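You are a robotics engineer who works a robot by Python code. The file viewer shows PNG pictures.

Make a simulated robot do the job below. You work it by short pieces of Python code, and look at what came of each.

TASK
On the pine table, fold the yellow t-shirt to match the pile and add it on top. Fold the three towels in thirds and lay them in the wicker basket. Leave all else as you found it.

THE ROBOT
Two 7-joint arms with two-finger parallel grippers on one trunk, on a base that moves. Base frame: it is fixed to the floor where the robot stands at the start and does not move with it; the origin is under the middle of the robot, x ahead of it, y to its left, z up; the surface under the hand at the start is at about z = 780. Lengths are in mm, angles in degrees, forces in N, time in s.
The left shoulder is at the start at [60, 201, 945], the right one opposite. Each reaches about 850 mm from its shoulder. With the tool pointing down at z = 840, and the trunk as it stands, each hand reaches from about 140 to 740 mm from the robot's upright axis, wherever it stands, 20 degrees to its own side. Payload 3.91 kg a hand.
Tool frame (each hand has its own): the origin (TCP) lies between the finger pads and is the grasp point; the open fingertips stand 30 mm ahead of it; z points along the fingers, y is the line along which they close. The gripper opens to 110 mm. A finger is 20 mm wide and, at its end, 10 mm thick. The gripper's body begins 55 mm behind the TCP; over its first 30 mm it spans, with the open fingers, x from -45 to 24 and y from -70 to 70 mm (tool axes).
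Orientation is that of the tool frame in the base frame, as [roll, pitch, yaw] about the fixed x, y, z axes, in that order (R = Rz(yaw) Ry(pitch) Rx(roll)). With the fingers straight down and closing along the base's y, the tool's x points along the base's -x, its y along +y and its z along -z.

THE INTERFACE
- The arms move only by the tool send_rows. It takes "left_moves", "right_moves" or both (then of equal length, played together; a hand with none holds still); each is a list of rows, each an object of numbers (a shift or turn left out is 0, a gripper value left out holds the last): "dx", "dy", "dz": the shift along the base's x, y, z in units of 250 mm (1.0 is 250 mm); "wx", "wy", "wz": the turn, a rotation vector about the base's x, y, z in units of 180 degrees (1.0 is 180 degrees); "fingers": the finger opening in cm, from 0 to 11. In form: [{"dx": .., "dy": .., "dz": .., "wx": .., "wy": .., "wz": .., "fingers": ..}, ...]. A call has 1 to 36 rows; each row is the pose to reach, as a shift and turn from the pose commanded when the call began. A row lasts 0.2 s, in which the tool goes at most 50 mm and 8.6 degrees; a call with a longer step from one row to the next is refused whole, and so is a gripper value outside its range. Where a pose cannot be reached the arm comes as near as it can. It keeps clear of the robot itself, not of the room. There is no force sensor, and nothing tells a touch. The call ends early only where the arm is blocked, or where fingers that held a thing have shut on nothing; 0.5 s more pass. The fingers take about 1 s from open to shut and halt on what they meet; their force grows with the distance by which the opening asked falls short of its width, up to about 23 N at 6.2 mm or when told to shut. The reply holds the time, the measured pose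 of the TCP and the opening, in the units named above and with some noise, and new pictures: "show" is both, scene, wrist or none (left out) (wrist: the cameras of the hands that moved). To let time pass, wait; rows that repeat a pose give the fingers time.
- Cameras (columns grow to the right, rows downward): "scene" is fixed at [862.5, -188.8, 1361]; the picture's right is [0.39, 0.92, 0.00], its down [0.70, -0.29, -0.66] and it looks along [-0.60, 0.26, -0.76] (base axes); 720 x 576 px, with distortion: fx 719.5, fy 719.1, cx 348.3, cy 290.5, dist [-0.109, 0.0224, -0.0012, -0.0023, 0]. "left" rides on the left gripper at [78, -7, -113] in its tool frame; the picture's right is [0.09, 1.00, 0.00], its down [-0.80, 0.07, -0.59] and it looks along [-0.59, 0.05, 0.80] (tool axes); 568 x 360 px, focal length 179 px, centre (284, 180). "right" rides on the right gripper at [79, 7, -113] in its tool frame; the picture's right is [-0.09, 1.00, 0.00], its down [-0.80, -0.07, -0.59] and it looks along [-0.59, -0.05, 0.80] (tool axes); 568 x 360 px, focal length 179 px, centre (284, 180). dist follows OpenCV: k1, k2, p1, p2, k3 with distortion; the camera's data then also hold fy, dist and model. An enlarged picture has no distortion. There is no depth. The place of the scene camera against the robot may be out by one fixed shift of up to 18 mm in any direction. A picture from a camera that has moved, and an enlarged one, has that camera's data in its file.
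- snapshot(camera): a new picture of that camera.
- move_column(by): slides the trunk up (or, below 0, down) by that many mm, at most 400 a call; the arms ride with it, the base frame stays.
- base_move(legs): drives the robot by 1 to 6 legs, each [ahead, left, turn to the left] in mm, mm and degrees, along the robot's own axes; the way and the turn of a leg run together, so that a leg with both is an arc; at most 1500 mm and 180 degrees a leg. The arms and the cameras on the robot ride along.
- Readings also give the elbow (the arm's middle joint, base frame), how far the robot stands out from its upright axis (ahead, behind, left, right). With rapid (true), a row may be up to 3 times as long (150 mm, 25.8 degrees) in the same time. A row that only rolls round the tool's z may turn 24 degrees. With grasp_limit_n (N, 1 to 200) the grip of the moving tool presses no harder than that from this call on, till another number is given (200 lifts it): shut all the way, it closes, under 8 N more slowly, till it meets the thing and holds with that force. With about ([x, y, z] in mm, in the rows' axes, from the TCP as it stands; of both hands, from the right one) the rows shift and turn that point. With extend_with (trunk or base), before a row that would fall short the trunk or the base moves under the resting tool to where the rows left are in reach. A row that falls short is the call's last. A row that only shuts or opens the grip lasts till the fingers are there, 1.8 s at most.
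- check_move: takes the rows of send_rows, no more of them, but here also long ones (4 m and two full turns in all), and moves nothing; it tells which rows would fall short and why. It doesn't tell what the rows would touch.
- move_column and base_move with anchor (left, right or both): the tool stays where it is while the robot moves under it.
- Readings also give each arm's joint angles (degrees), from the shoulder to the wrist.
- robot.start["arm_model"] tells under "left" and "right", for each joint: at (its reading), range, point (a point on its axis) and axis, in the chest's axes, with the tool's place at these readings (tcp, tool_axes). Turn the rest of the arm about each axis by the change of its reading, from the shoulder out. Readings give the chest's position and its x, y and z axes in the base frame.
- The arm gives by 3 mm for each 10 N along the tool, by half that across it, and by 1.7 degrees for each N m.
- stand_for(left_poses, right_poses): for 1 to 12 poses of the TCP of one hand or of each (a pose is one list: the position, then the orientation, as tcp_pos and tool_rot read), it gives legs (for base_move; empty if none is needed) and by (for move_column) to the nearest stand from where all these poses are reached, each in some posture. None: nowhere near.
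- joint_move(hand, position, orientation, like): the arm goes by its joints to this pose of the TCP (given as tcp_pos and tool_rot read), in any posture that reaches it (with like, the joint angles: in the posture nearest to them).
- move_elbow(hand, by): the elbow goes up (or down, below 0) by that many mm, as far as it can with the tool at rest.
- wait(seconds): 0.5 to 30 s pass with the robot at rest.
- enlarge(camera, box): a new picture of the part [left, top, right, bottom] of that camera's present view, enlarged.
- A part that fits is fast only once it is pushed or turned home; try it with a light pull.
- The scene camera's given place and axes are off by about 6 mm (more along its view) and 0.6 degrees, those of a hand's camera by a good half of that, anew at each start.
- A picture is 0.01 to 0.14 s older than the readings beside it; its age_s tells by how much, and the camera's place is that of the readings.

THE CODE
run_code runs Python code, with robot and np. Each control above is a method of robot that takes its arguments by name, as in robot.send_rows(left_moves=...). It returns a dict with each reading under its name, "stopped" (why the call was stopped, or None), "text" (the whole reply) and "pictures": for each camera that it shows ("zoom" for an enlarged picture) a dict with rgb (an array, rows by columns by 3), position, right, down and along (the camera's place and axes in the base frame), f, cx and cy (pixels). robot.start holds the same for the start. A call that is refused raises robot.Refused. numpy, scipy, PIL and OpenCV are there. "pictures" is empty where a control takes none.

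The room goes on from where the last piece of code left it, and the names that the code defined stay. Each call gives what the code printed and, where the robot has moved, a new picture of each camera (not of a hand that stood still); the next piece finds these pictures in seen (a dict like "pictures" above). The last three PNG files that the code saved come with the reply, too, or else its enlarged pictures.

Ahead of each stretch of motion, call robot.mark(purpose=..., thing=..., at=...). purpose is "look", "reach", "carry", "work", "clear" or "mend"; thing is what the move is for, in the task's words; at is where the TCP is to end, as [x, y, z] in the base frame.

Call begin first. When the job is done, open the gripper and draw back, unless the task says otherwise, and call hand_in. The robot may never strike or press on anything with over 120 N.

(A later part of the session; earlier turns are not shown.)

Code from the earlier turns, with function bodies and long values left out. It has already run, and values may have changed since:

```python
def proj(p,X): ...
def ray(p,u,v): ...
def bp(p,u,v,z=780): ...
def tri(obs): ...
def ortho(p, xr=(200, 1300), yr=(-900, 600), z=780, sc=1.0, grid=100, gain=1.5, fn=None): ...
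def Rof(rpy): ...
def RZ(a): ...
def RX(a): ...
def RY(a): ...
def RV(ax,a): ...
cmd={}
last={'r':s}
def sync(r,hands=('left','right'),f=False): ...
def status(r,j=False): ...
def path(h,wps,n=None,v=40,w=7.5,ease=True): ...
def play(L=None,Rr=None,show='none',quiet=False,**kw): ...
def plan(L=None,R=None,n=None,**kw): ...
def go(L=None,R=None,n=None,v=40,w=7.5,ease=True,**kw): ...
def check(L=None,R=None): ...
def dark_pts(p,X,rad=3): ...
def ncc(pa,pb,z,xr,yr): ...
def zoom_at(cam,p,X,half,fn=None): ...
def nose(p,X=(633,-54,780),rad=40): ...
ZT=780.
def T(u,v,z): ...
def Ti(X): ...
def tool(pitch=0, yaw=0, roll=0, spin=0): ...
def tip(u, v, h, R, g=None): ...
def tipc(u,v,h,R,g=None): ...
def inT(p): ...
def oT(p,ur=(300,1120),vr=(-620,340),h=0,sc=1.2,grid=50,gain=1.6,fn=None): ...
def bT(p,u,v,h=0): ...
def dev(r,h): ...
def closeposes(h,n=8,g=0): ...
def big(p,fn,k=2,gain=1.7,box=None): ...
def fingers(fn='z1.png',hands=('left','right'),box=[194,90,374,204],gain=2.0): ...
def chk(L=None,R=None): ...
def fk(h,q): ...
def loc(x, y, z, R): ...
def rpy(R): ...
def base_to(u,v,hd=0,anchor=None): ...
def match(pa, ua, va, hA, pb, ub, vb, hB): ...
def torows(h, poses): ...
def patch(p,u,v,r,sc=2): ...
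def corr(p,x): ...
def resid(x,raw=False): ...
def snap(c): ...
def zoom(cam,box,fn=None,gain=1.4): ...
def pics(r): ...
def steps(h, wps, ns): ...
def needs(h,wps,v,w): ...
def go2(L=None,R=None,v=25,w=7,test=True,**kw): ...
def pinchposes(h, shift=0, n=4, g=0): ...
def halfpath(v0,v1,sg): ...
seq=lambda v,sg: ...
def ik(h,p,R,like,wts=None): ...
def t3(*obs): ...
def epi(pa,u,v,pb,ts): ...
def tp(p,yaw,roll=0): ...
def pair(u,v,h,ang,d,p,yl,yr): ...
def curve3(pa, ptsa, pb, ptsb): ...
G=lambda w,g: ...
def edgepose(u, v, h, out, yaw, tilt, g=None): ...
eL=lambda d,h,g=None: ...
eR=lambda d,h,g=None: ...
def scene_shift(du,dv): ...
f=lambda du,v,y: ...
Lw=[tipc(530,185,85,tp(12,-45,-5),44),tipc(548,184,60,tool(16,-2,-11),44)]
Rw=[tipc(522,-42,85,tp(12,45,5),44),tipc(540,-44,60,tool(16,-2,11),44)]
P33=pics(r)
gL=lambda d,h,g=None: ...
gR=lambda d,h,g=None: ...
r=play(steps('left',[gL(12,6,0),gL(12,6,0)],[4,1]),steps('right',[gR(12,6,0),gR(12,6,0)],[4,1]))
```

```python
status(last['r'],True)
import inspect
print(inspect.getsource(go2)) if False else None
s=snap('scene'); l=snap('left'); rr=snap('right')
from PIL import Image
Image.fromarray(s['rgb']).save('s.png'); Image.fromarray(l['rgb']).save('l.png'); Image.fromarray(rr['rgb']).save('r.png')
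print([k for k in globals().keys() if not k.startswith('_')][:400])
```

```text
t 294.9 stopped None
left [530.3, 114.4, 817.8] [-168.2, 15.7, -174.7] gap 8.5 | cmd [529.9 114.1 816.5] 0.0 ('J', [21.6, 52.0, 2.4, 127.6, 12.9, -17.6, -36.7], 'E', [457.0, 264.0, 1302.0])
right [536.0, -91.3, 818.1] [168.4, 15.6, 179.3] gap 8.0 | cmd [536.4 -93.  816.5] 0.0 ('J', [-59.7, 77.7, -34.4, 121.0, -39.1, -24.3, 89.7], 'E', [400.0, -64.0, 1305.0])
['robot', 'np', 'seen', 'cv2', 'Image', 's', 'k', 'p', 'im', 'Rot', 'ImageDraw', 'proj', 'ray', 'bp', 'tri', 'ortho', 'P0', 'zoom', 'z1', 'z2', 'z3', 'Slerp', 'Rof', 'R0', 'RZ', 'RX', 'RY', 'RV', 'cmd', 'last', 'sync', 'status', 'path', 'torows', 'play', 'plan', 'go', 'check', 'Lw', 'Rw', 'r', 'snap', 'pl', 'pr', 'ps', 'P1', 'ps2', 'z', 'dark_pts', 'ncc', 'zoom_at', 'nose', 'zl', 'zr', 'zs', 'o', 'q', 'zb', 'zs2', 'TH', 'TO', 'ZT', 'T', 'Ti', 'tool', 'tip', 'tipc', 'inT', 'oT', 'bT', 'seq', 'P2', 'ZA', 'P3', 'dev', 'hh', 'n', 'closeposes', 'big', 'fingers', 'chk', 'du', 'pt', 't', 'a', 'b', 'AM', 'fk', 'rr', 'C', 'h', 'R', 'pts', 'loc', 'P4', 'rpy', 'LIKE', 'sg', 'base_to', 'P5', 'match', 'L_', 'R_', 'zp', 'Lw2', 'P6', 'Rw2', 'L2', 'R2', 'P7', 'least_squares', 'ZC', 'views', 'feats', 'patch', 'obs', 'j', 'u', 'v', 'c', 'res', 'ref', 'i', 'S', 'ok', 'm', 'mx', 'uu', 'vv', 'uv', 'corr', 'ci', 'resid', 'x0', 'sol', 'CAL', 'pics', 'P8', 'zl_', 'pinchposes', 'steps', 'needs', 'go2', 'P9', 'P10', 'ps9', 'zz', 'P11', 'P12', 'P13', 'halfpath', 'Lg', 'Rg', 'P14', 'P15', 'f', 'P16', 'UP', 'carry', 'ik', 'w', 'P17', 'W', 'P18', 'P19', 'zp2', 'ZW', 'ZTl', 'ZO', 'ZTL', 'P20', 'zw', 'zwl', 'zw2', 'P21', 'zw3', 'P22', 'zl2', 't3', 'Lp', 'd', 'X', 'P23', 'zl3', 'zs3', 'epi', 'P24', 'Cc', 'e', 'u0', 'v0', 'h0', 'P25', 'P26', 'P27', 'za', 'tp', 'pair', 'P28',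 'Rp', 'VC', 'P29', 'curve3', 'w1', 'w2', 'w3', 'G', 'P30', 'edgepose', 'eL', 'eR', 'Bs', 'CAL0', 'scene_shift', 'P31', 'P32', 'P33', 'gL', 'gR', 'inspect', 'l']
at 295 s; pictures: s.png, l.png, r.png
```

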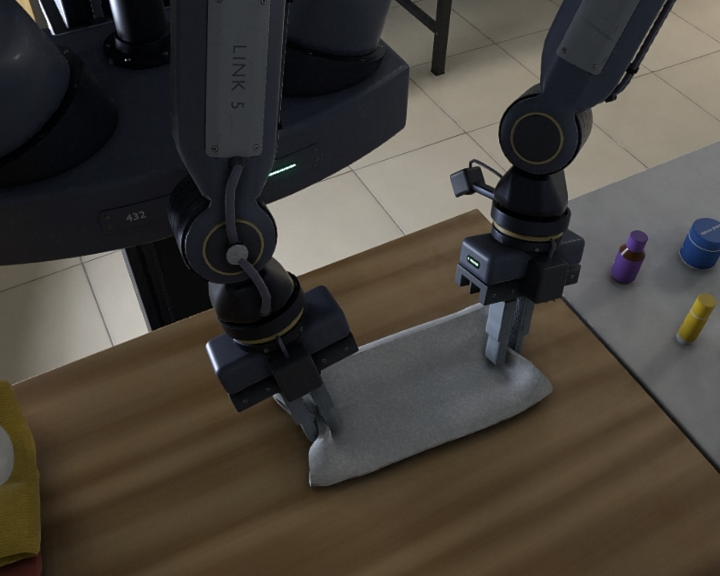

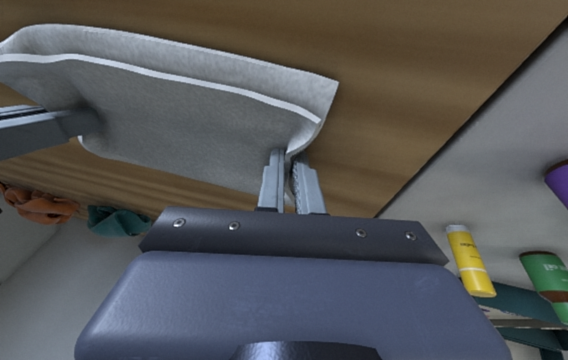

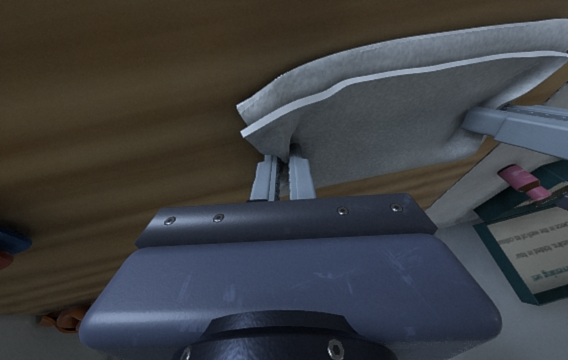

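```python
robot.mark(purpose="carry",thing="white towel",at=list(map(float,T(950,98,ZT+45))))
RL_,RR_=tool(16,-2,-11),tool(16,-2,11)
r=go2([tip(556,170,40,RL_),tip(590,176,110,RL_),tip(660,186,165,tool(18,0,-11))],
      [tip(547,-28,40,RR_),tip(584,-22,110,RR_),tip(660,-12,165,tool(18,0,11))],v=22,show='both')
status(r,True);P34=pics(r)
```

```text
t 297.6 stopped None
left [635.1, 138.0, 975.9] [-168.5, 17.5, -172.3] gap 7.2 | cmd [634.1 138.8 975.4] 0.0 
right [649.7, -69.6, 976.7] [168.7, 17.5, -179.1] gap 7.0 | cmd [650.1 -69.5 975.4] 0.0 
t 297.6 stopped None
left [635.1, 138.0, 975.9] [-168.5, 17.5, -172.3] gap 7.2 | cmd [634.1 138.8 975.4] 0.0 ('J', [-12.0, 31.2, -24.5, 113.5, 18.6, 19.3, -25.3], 'E', [388.0, 161.0, 1424.0])
right [649.7, -69.6, 976.7] [168.7, 17.5, -179.1] gap 7.0 | cmd [650.1 -69.5 975.4] 0.0 ('J', [-24.0, 45.5, 4.3, 105.2, -49.7, 25.2, 69.9], 'E', [471.0, -291.0, 1396.0])
at 298 s; pictures: scene, right, left
```

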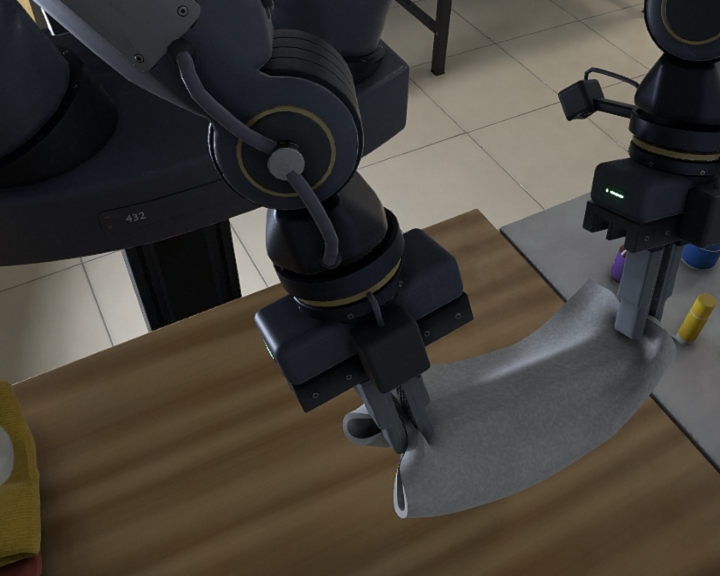

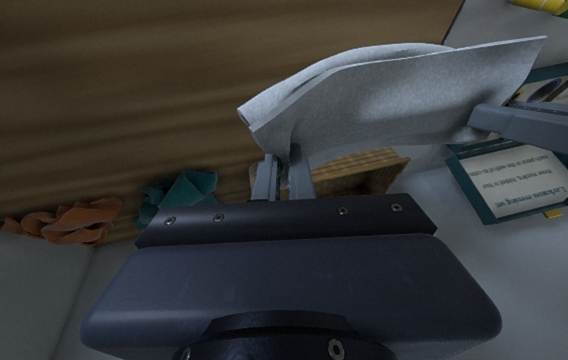

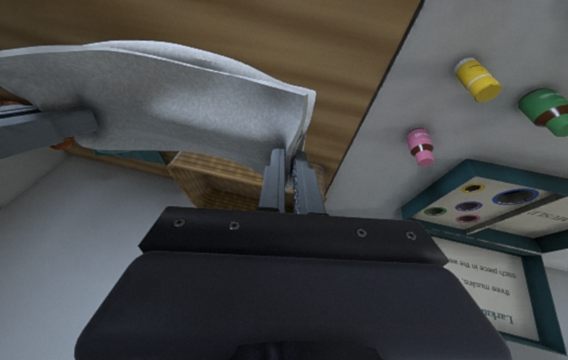

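```python
r=base_to(265,-35)
status(r,True)
for h,(u,v,ro) in dict(left=(950,197,-11),right=(950,-1,11)).items():
    for hh in (150,15):
        p_,R_,_=tip(u,v,hh,tool(18,0,ro)); print(h,hh,ik(h,p_,R_,last['r'][h+'_joint angles']))
```

```text
base [253.5, -119.5, 4.2] T [251.4 -36.9   0. ] stopped stopped in leg 1: the robot was blocked; the commanded pose is now the measured one stands out [500.0, 290.0, 320.0, 290.0]
t 301.2 stopped stopped in leg 1: the robot was blocked; the commanded pose is now the measured one
left [712.8, 139.1, 976.1] [-168.3, 17.7, -172.4] gap 7.2 | cmd [712.8 139.1 976.1] 0.0 ('J', [-11.6, 30.9, -24.1, 113.8, 18.7, 19.0, -25.6], 'E', [466.0, 164.0, 1424.0])
right [727.0, -67.1, 976.1] [168.5, 17.6, -179.3] gap 7.0 | cmd [727.  -67.1 976.1] 0.0 ('J', [-24.5, 45.6, 3.9, 105.4, -49.9, 24.7, 70.4], 'E', [548.0, -288.0, 1396.0])
left 150 (array([ -4.,  60., -24.,  58.,  19.,  45., -17.]), 0.0, array([ 608.,  202., 1304.]))
left 15 (array([  3.,  75., -20.,  53.,  21.,  35., -22.]), 0.0, array([ 641.,  210., 1218.]))
right 150 (array([-12.,  74.,  17.,  47., -39.,  50.,  36.]), 0.0, array([ 630., -207., 1251.]))
right 15 (array([ -9.,  89.,  15.,  41., -42.,  41.,  36.]), 0.0, array([ 647., -193., 1165.]))
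at 301 s; pictures: scene, right, left
```

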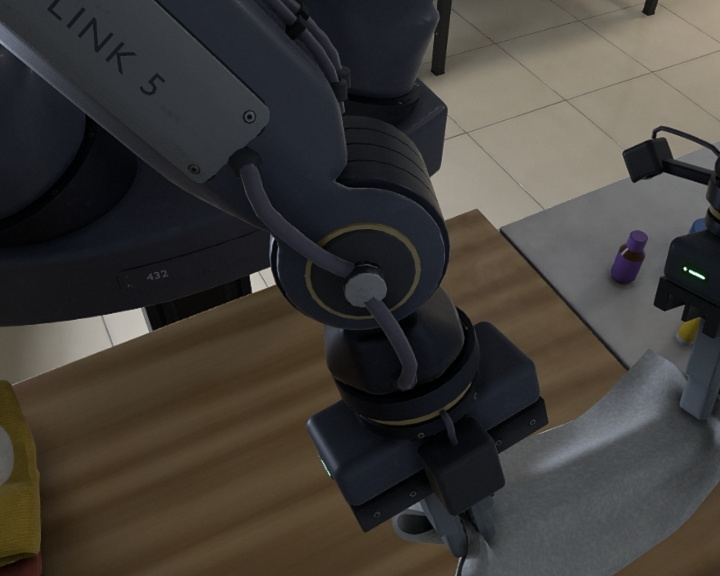

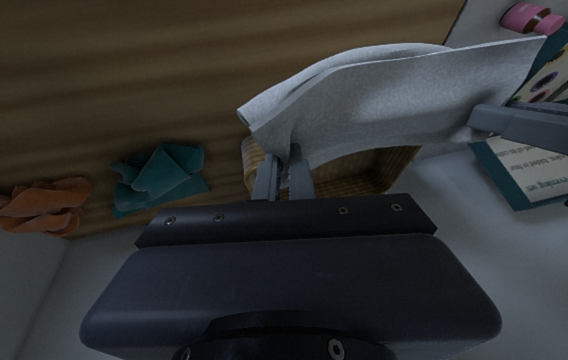

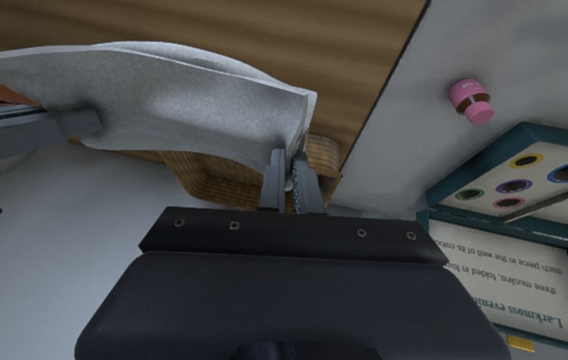

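```python
P35={k:snap(k) for k in ('left','right','scene')}
a=oT(P35['left'],(700,1100),(-200,350),80,1.5,50,2.2,'a.png');b=oT(P35['right'],(700,1100),(-620,350),80,1.2,50,2.5,'b.png')
for h in ('left','right'): print(h,(Ti(cmd[h][0]+30*cmd[h][1].as_matrix()[:,2])-[0,0,ZT]).round(1))
```

```text
left [738.5 180.1 168.1]
right [736.8 -15.6 168.1]
at 301 s; pictures: a.png, b.png
```

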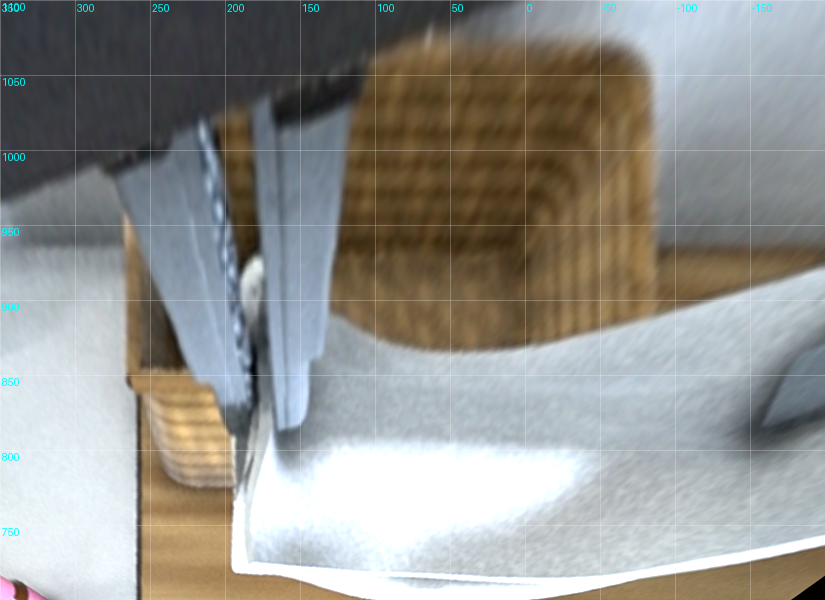

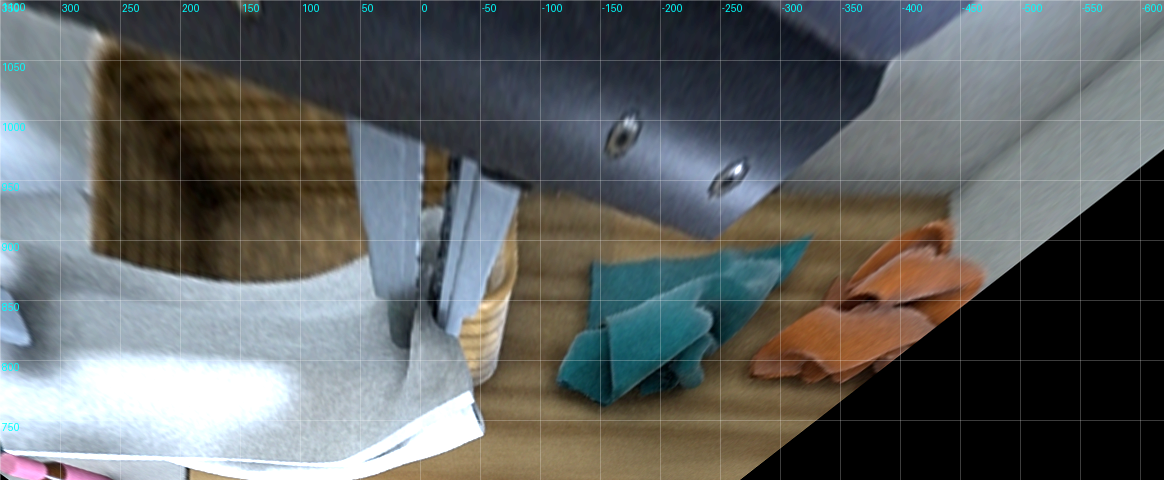

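```python
robot.mark(purpose="carry",thing="white towel",at=list(map(float,T(950,95,ZT+45))))
RL_,RR_=tool(17,0,-11),tool(17,0,11)
r=go2([tip(900,192,160,RL_),tip(942,193,140,RL_),tip(950,194,100,RL_)],
      [tip(900,-5,160,RR_),tip(942,-4,140,RR_),tip(950,-4,100,RR_)],v=26,show='both')
status(r,True);P36=pics(r)
a=oT(P36['left'],(780,1100),(-150,350),80,1.5,50,2.2,'a.png');b=oT(P36['right'],(780,1100),(-150,350),80,1.5,50,2.5,'b.png')
```

```text
t 304.0 stopped None
left [923.4, 168.4, 909.8] [-168.4, 16.6, -172.3] gap 7.2 | cmd [923.2 169.1 910.5] 0.0 
right [939.9, -39.4, 910.0] [168.2, 16.8, -179.2] gap 7.0 | cmd [939.2 -39.2 910.5] 0.0 
t 304.0 stopped None
left [923.4, 168.4, 909.8] [-168.4, 16.6, -172.3] gap 7.2 | cmd [923.2 169.1 910.5] 0.0 ('J', [-1.5, 64.9, -21.8, 57.7, 18.9, 41.9, -18.3], 'E', [603.0, 149.0, 1278.0])
right [939.9, -39.4, 910.0] [168.2, 16.8, -179.2] gap 7.0 | cmd [939.2 -39.2 910.5] 0.0 ('J', [-10.1, 78.4, 17.4, 46.3, -40.9, 46.8, 36.2], 'E', [652.0, -261.0, 1224.0])
at 304 s; pictures: scene, right, left, a.png, b.png
```

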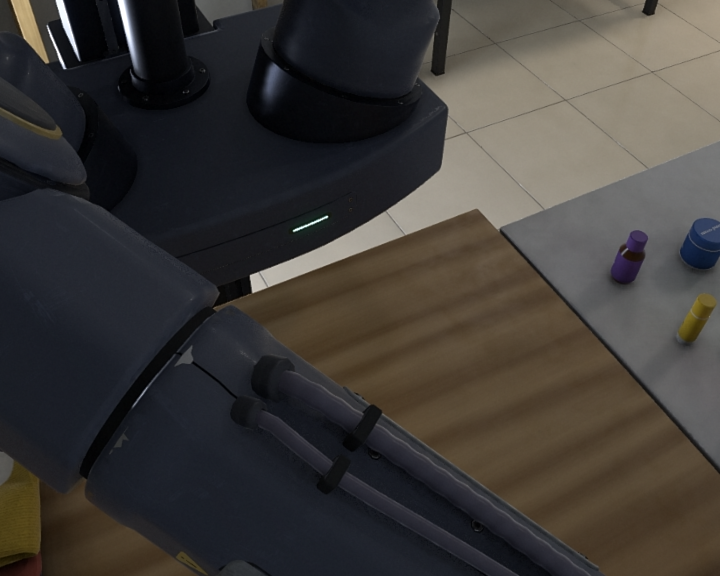

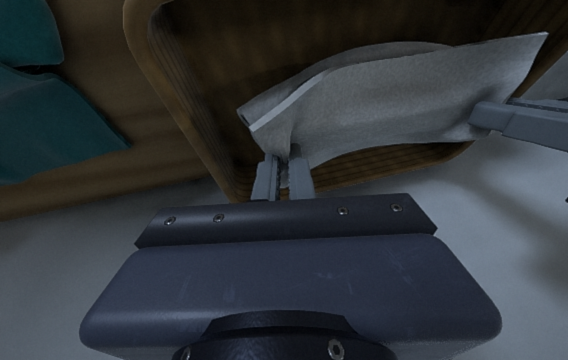

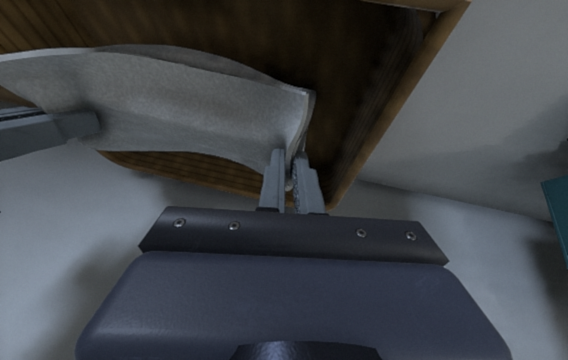

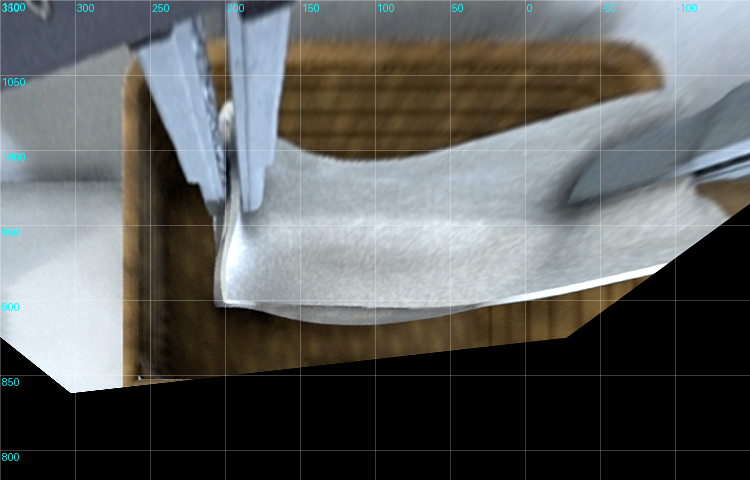

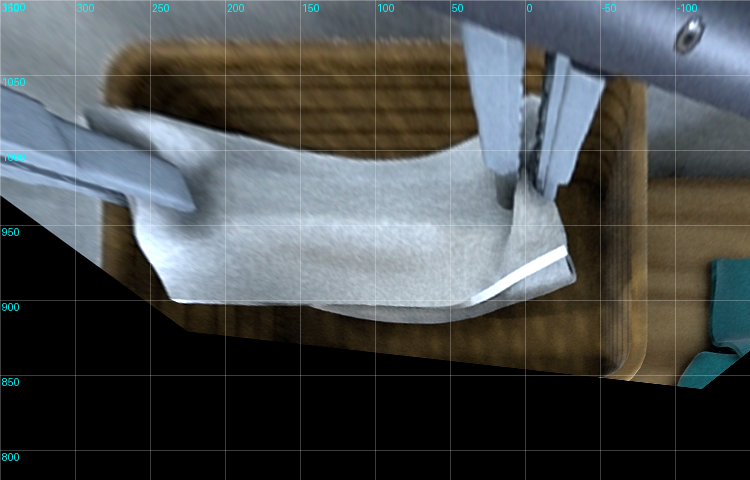

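```python
RL_,RR_=tool(18,0,-3),tool(18,0,4)
r=go2([tip(953,195,50,RL_),tip(953,196,24,RL_)],
      [tip(953,-5,50,RR_),tip(953,-6,24,RR_)],v=16,show='both')
status(r,True);P37=pics(r);print(dev(r,'left'),dev(r,'right'))
big(P37['left'],'a.png',2,2.5);big(P37['right'],'b.png',2,2.5)
```

```text
t 305.7 stopped None
left [926.4, 166.1, 834.4] [-176.6, 17.8, -174.7] gap 7.2 | cmd [925.8 167.3 835. ] 0.0 
right [942.4, -36.7, 834.8] [175.5, 17.9, -177.0] gap 7.0 | cmd [941.6 -37.6 834.9] 0.0 
t 305.7 stopped None
left [926.4, 166.1, 834.4] [-176.6, 17.8, -174.7] gap 7.2 | cmd [925.8 167.3 835. ] 0.0 ('J', [-3.7, 74.9, -27.1, 55.3, 18.2, 33.5, -15.7], 'E', [625.0, 119.0, 1230.0])
right [942.4, -36.7, 834.8] [175.5, 17.9, -177.0] gap 7.0 | cmd [941.6 -37.6 834.9] 0.0 ('J', [-12.9, 89.2, 11.6, 37.5, -43.8, 46.1, 38.0], 'E', [653.0, -223.0, 1171.0])
[ 0.6 -1.2 -0.6] [ 0.8  0.9 -0.1]
at 306 s; pictures: scene, right, left, a.png, b.png
```

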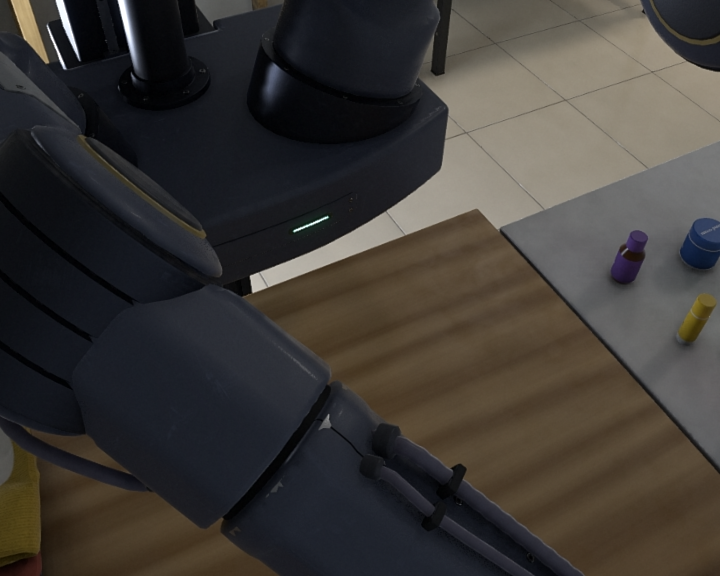

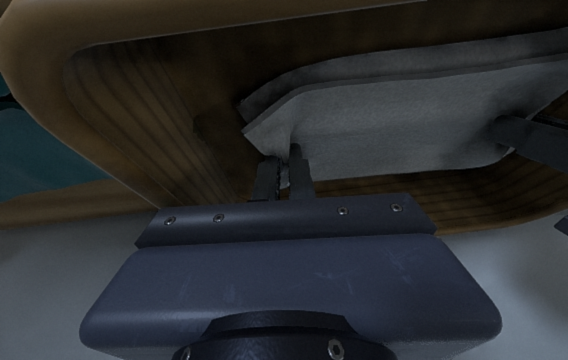

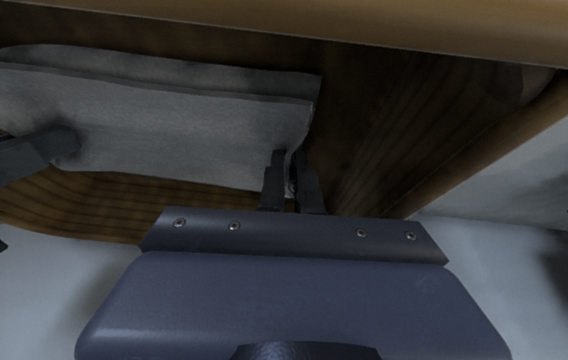

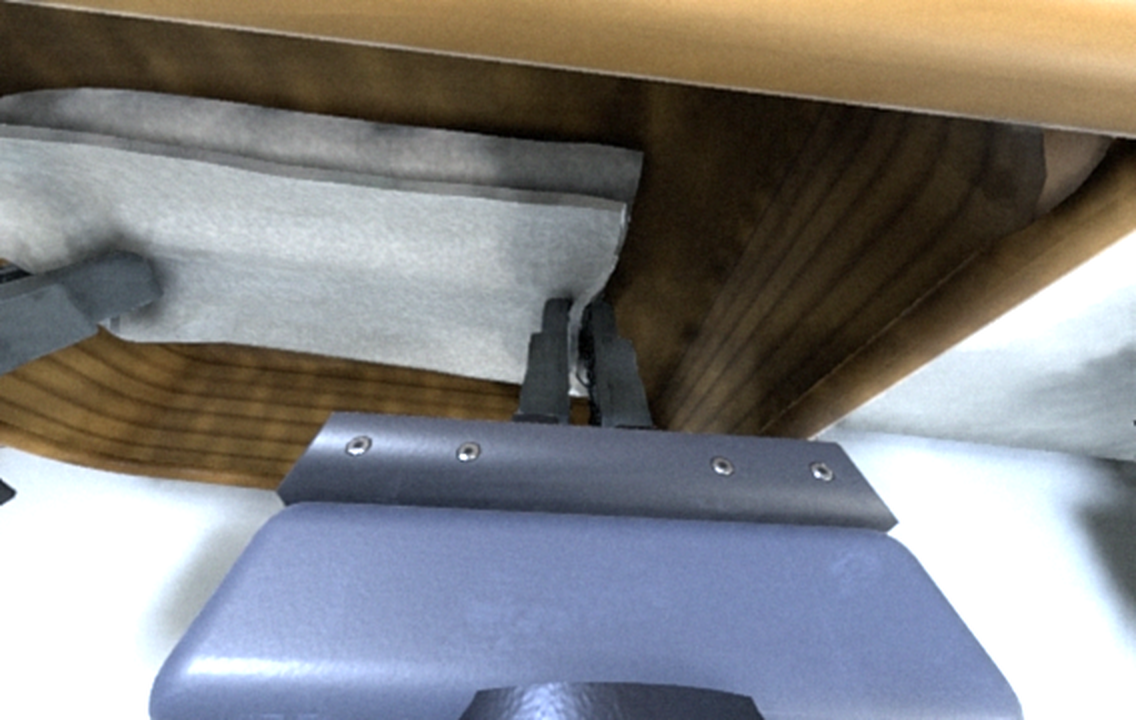

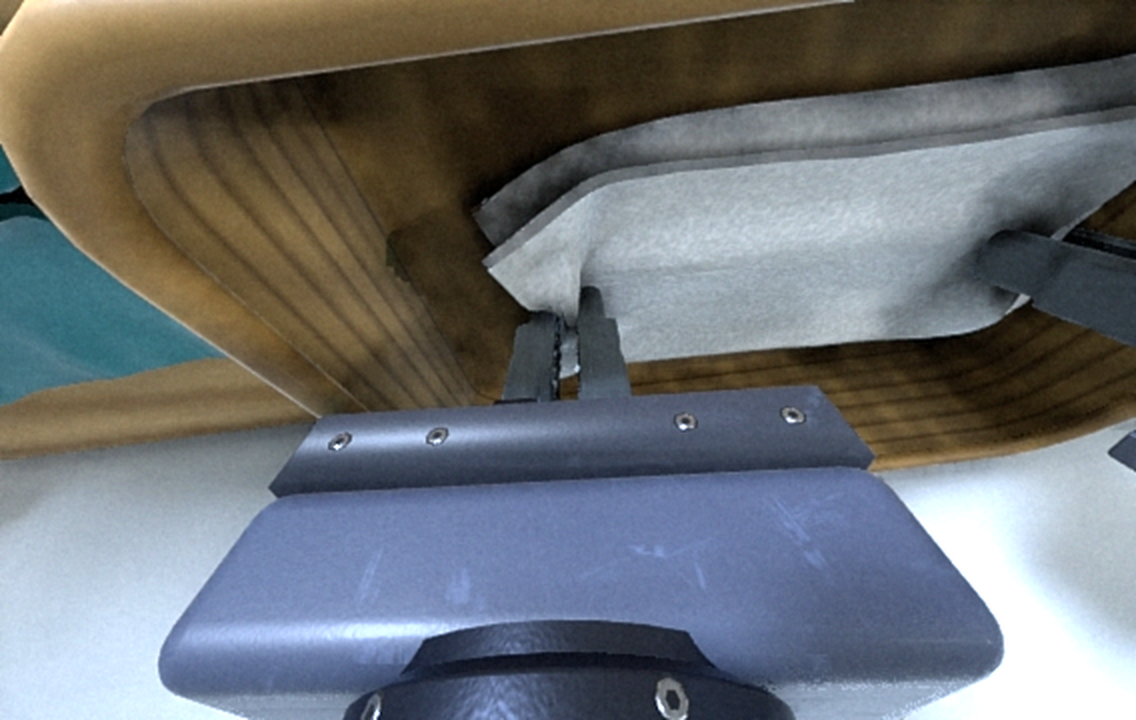

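```python
robot.mark(purpose="clear",thing="white towel",at=list(map(float,T(900,95,ZT+200))))
L=steps('left',[tip(953,201,22,RL_,34),tip(953,204,30,RL_,40),tip(945,204,90,RL_,40),tip(900,195,170,tool(18,0,0),40)],[3,2,3,4])
R=steps('right',[tip(953,-11,22,RR_,34),tip(953,-14,30,RR_,40),tip(945,-14,90,RR_,40),tip(900,-40,170,tool(18,0,0),40)],[3,2,3,4])
r=play(L,R,show='both');P38=pics(r)
a=oT(P38['left'],(780,1100),(-150,350),15,1.5,50,2.5,'a.png');b=oT(P38['right'],(720,1100),(-620,300),10,1.3,50,2.5,'b.png')
```

```text
t 308.6 stopped None
left [872.9, 160.6, 981.1] [-179.7, 18.0, -175.4] gap 40.0 | cmd [873.1 160.8 981. ] 40.0 
right [891.0, -74.5, 981.7] [180.0, 18.0, -175.6] gap 40.0 | cmd [891.2 -73.5 981. ] 40.0
at 309 s; pictures: scene, right, left, a.png, b.png
```

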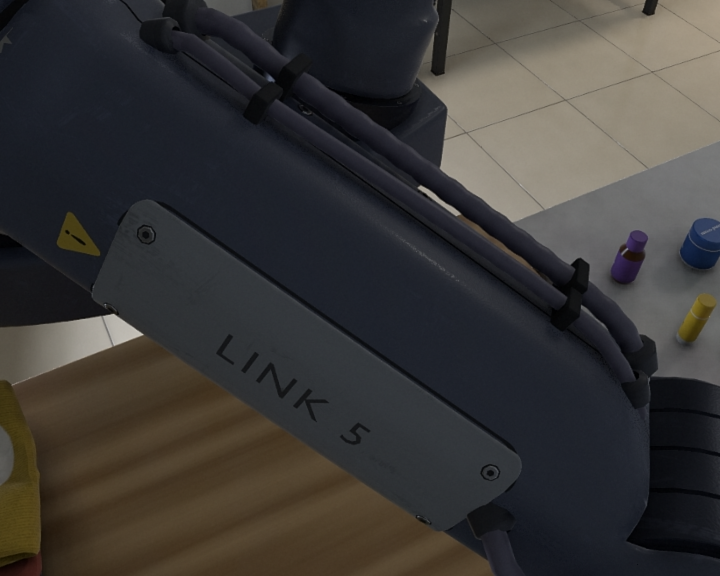

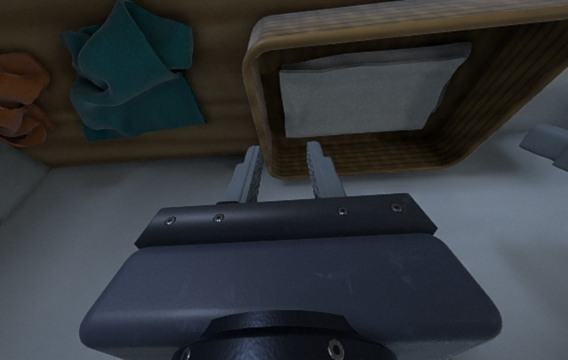

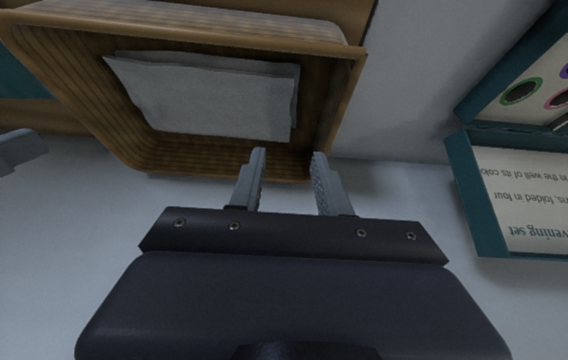

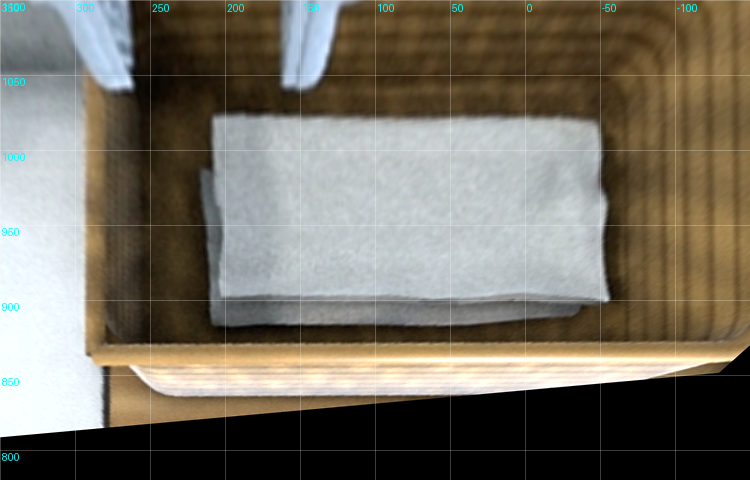

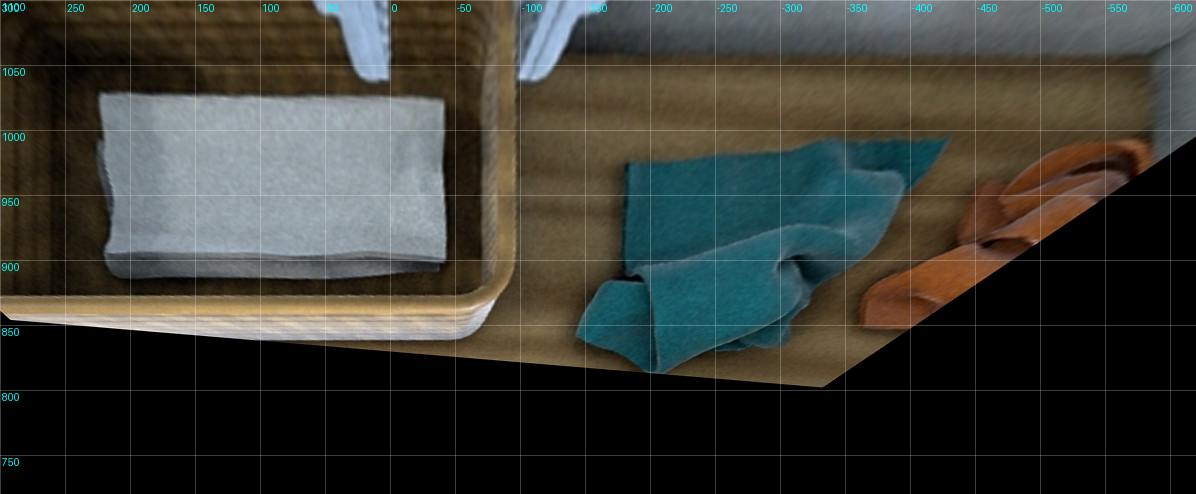

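```python
ZT1=zoom('right',[40,0,240,160],'a.png',3.0)
ZT2=zoom('right',[0,30,130,180],'b.png',3.0)
print(Ti(P38['right']['position'])-[0,0,ZT])
c=oT(ZT1,(780,1060),(-480,-100),5,2.5,50,3.0,'c.png')
```

```text
[781.60119839 -32.88811241 286.65818397]
at 309 s; pictures: a.png, b.png, c.png
```

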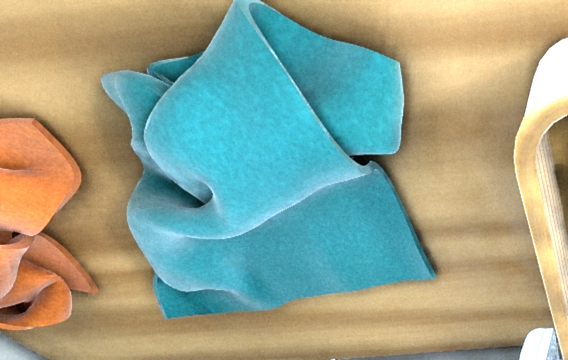

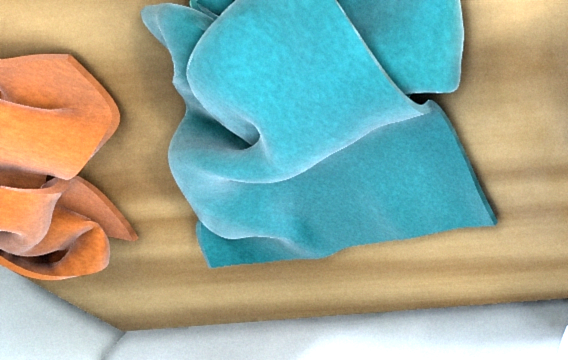

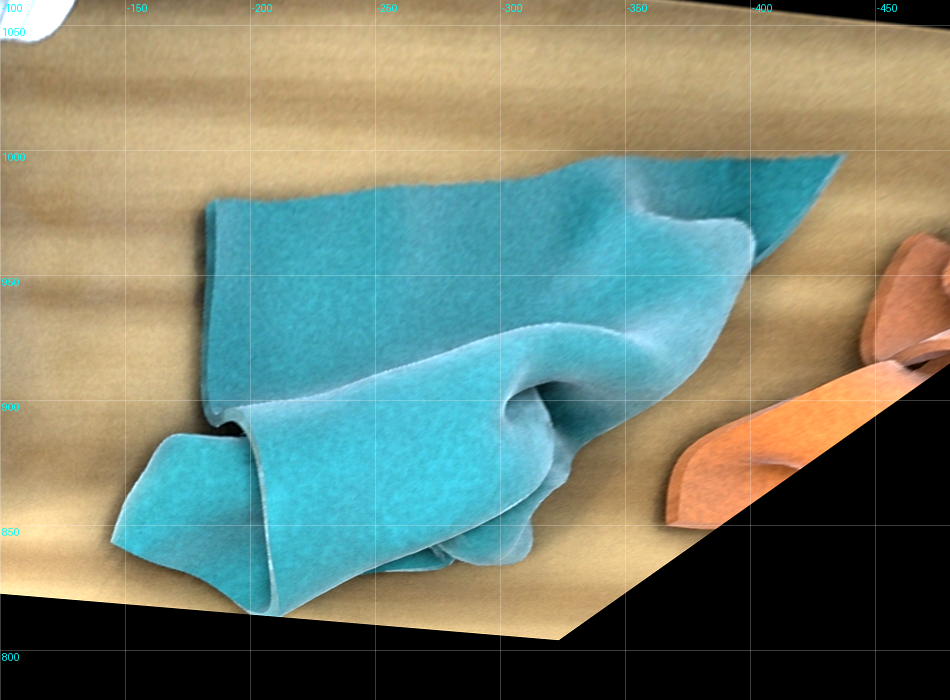

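```python
a=oT(P35['right'],(780,1060),(-480,-100),5,2.5,50,3.0,'a.png')
print(match(P35['right'],884,-143,80,ZT1,980,-185,5))
print(match(P35['right'],903,-327,80,ZT1,998,-437,5))
b=oT(P36['right'],(780,1060),(-480,-100),5,2.5,50,3.0,'b.png')
for P in (P35,P36,P38): print((Ti(P['right']['position'])-[0,0,ZT]).round())
```

```text
(array([ 977. , -182.8,    9.4]), [0.2, 0.2])
(array([ 985.3, -413.2,   21.7]), [0.1, 0.1])
[619. -29. 281.]
[834. -18. 216.]
[782. -33. 287.]
at 309 s; pictures: a.png, b.png
```

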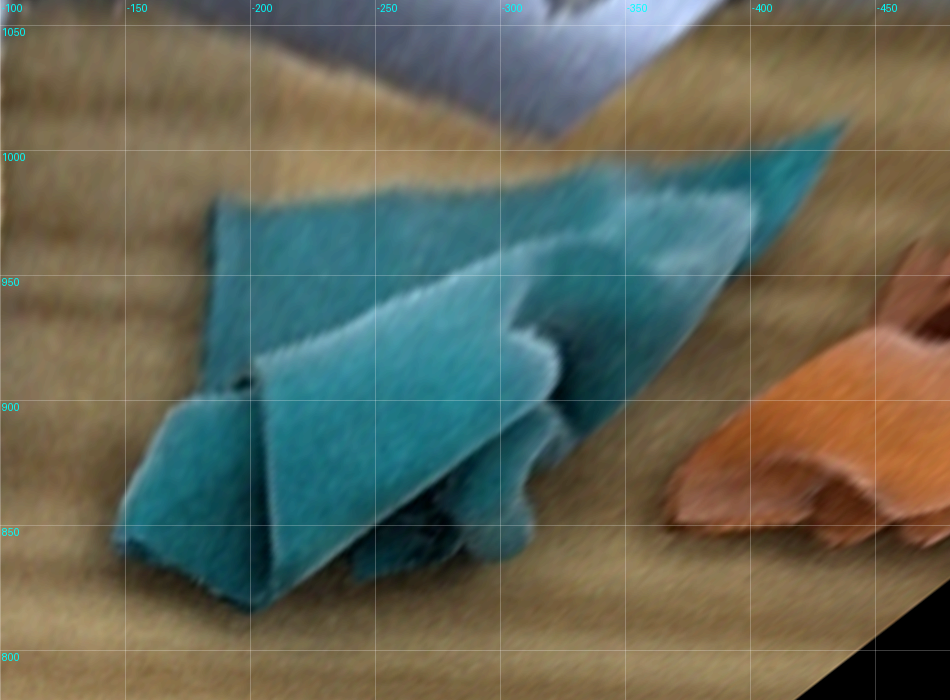

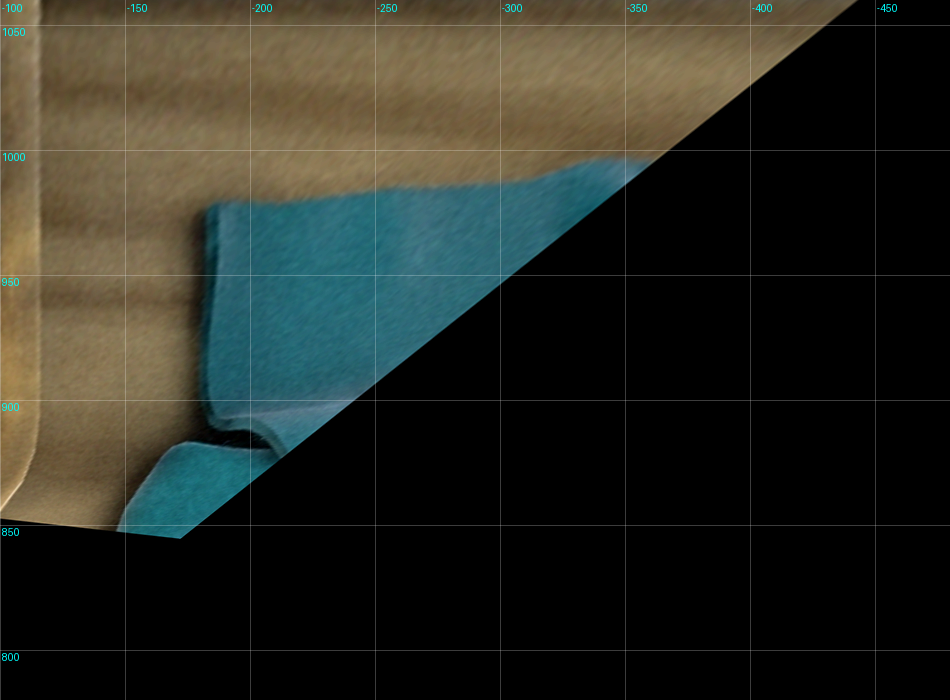

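```python
robot.mark(purpose="reach",thing="teal towel",at=list(map(float,T(966,-196,ZT+30))))
r=base_to(236,-190)
status(r,True)
for h,(u,v,ro) in dict(left=(966,-196,-6),right=(972,-402,4)).items():
    for pp in (22,26,30):
        p_,R_,_=tip(u,v,1,tool(pp,0,ro)); print(h,pp,ik(h,p_,R_,last['r'][h+'_joint angles']))
```

```text
base [251.5, -275.4, 4.2] T [ 237.5 -192.2    0. ] stopped None stands out [660.0, 290.0, 290.0, 290.0]
t 310.4 stopped None
left [869.9, 6.5, 981.1] [180.0, 18.1, -175.3] gap 40.0 | cmd [869.9   6.5 981.1] 40.0 ('J', [-17.3, 53.0, -33.9, 76.2, 12.4, 36.7, -11.6], 'E', [555.0, -57.0, 1358.0])
right [888.9, -228.4, 980.8] [180.0, 18.0, -175.5] gap 40.0 | cmd [ 888.9 -228.4  980.8] 40.0 ('J', [-16.5, 63.1, 9.8, 64.3, -44.8, 50.7, 45.3], 'E', [614.0, -422.0, 1313.0])
left 22 (array([-21.,  94., -32.,  34.,  17.,  37.,  13.]), 0.0, array([ 615., -114., 1158.]))
left 26 (array([-23.,  93., -33.,  41.,  19.,  29.,  12.]), 0.0, array([ 610., -123., 1171.]))
left 30 (array([-25.,  92., -34.,  47.,  20.,  22.,  12.]), 0.0, array([ 606., -131., 1179.]))
right 22 (array([ 12.,  81.,  16.,  45., -45.,  36.,  16.]), 0.0, array([ 626., -480., 1165.]))
right 26 (array([ 13.,  79.,  13.,  51., -48.,  29.,  21.]), 0.0, array([ 623., -484., 1175.]))
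right 30 (array([ 12.,  77.,  10.,  56., -52.,  21.,  28.]), 0.0, array([ 622., -483., 1186.]))
at 310 s; pictures: scene, right, left
```

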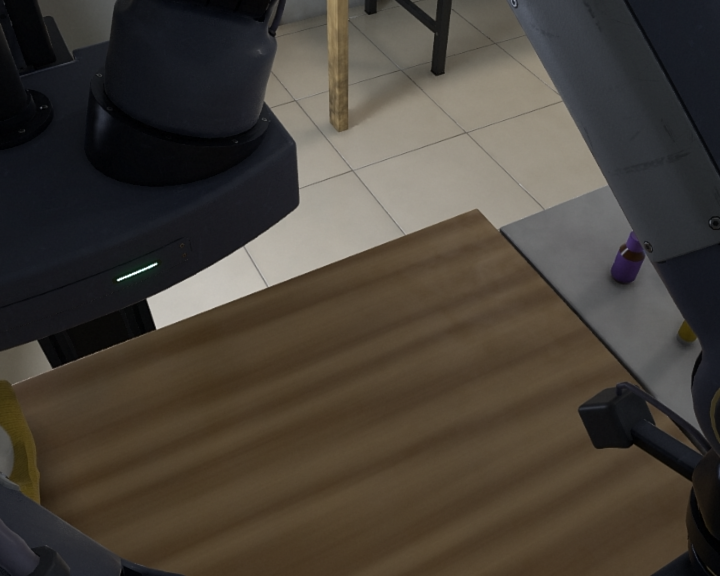

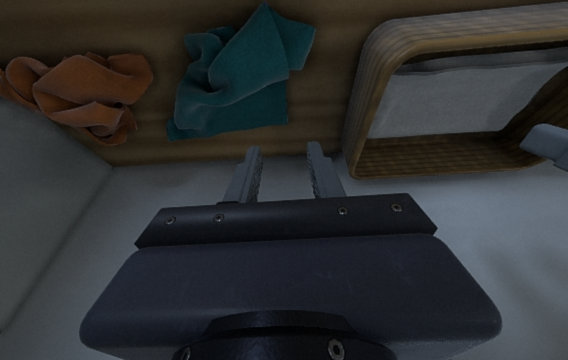

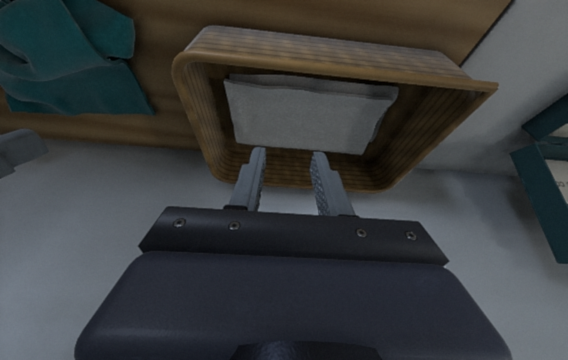

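```python
P39=pics(r)
ZT3=zoom('right',[140,0,340,160],'a.png',3.0)
ZO3=zoom('right',[0,30,180,170],'b.png',3.0)
ZT4=zoom('left',[0,0,190,130],None,3.0)
c=oT(ZT3,(780,1060),(-480,-100),5,2.5,50,3.0,'c.png')
print((Ti(ZT3['position'])-[0,0,ZT]).round(),(Ti(ZT4['position'])-[0,0,ZT]).round())
```

```text
[ 768. -186.  286.] [765.  33. 281.]
at 310 s; pictures: a.png, b.png, c.png
```

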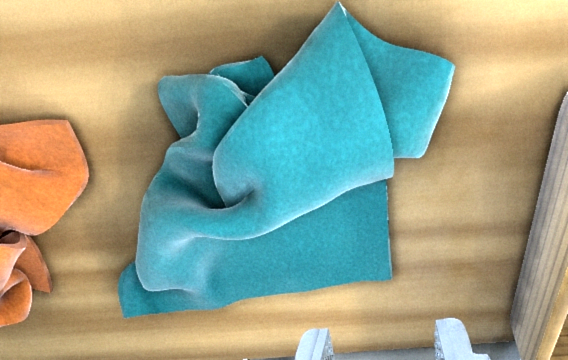

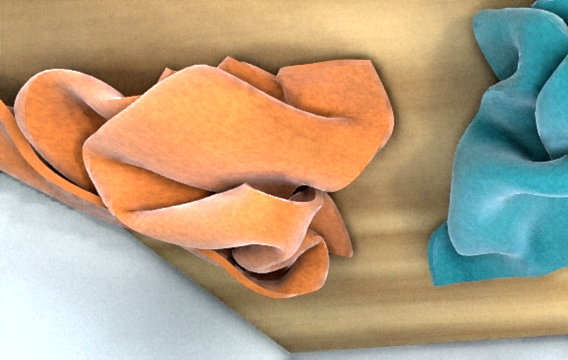

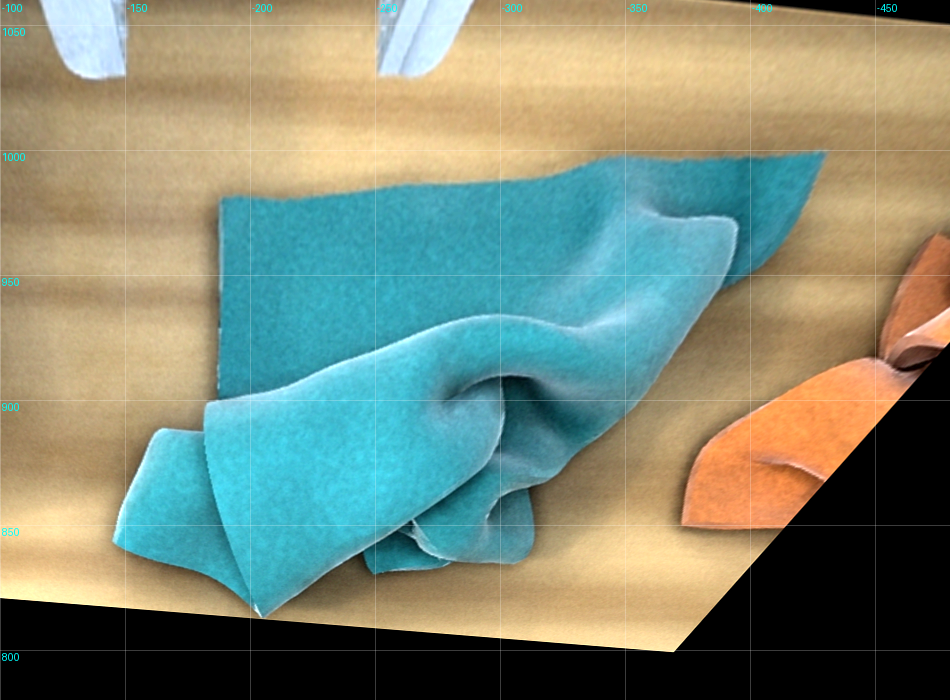

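```python
RL_,RR_=tool(26,0,-5),tool(26,0,4)
r=go2([tip(930,-130,140,tool(24,0,-4),44),tip(960,-196,80,RL_,44),tip(966,-200,45,RL_,44)],
      [tip(935,-340,140,tool(24,0,3),44),tip(968,-398,80,RR_,44),tip(975,-402,45,RR_,44)],v=28,show='both')
status(r,True);P40=pics(r)
zl=zoom('left',[184,40,384,200],'a.png',3.0);zr=zoom('right',[184,40,384,200],'b.png',3.0)
a=oT(zl,(900,1020),(-260,-140),6,4,20,3.0);b=oT(zr,(900,1020),(-460,-340),15,4,20,3.0)
print(type(a))
```

```text
t 314.1 stopped None
left [965.0, -225.6, 856.1] [-174.5, 25.9, -173.0] gap 44.0 | cmd [ 965.2 -226.   855.4] 44.0 
right [990.1, -431.5, 854.7] [175.6, 26.1, -177.4] gap 44.0 | cmd [ 990.  -430.9  855.4] 44.0 
t 314.1 stopped None
left [965.0, -225.6, 856.1] [-174.5, 25.9, -173.0] gap 44.0 | cmd [ 965.2 -226.   855.4] 44.0 ('J', [-26.6, 87.0, -33.4, 45.5, 16.1, 31.3, 14.0], 'E', [609.0, -183.0, 1208.0])
right [990.1, -431.5, 854.7] [175.6, 26.1, -177.4] gap 44.0 | cmd [ 990.  -430.9  855.4] 44.0 ('J', [11.2, 73.2, 13.1, 54.1, -46.1, 31.0, 21.0], 'E', [651.0, -540.0, 1210.0])
<class 'PIL.Image.Image'>
at 314 s; pictures: scene, right, left, a.png, b.png
```

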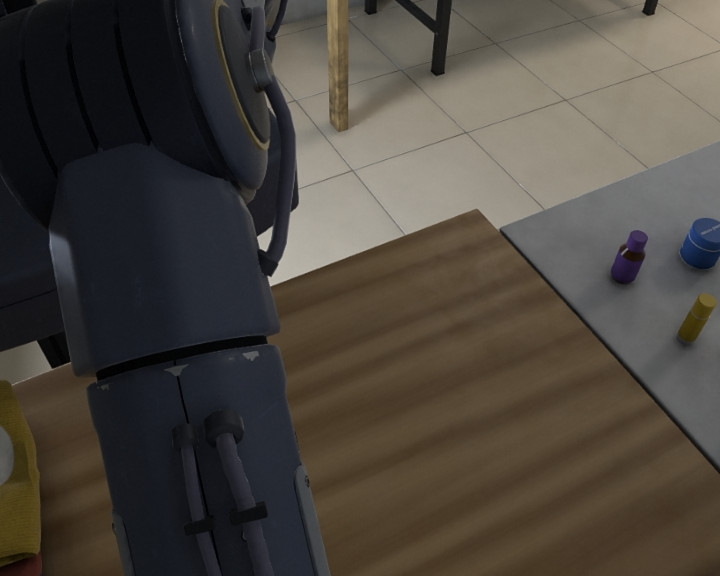

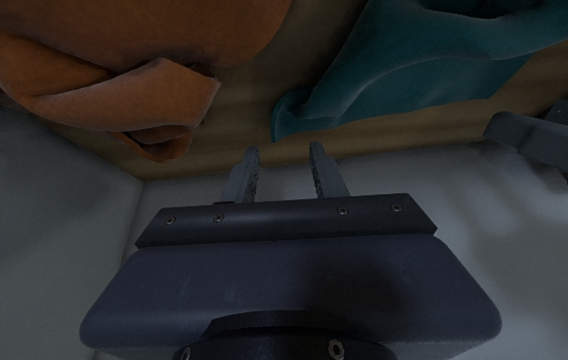

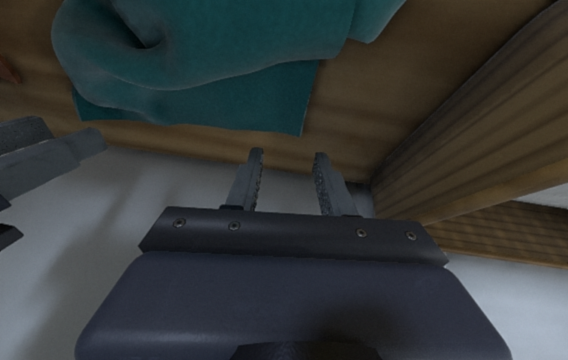

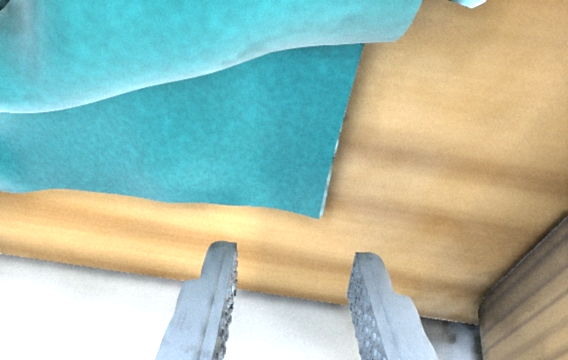

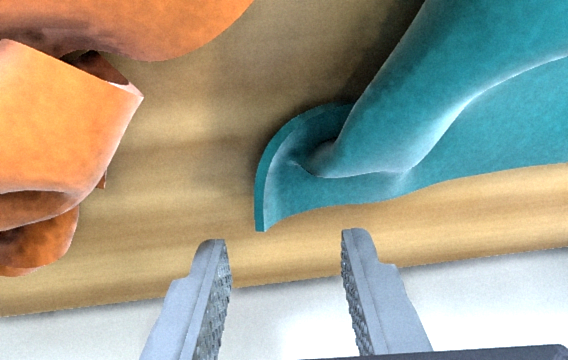

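```python
print('C1',t3((zl,321,218),(ZT3,391,279)),bT(zl,321,218,8),bT(zl,345,115,8))
print('C2',t3((zr,263,231),(ZT3,126,316)),bT(zr,263,231,22),bT(zr,258,170,18),bT(zr,290,118,10))
print('bump',t3((zr,315,176),(ZT3,146,289)))
```

```text
C1 (array([ 974.4, -187.7,   13.3]), [0.6, 0.6]) [ 980.1 -186.6  788. ] [ 925.2 -186.8  788. ]
C2 (array([ 979.8, -407.9,   28.6]), [1.2, 1.2]) [ 989.6 -408.7  802. ] [ 957.2 -406.6  798. ] [ 942. -392.  790.]
bump (array([ 962.2, -383.8,   18.9]), [0.8, 0.8])
at 314 s; pictures: none, as the robot has not moved
```

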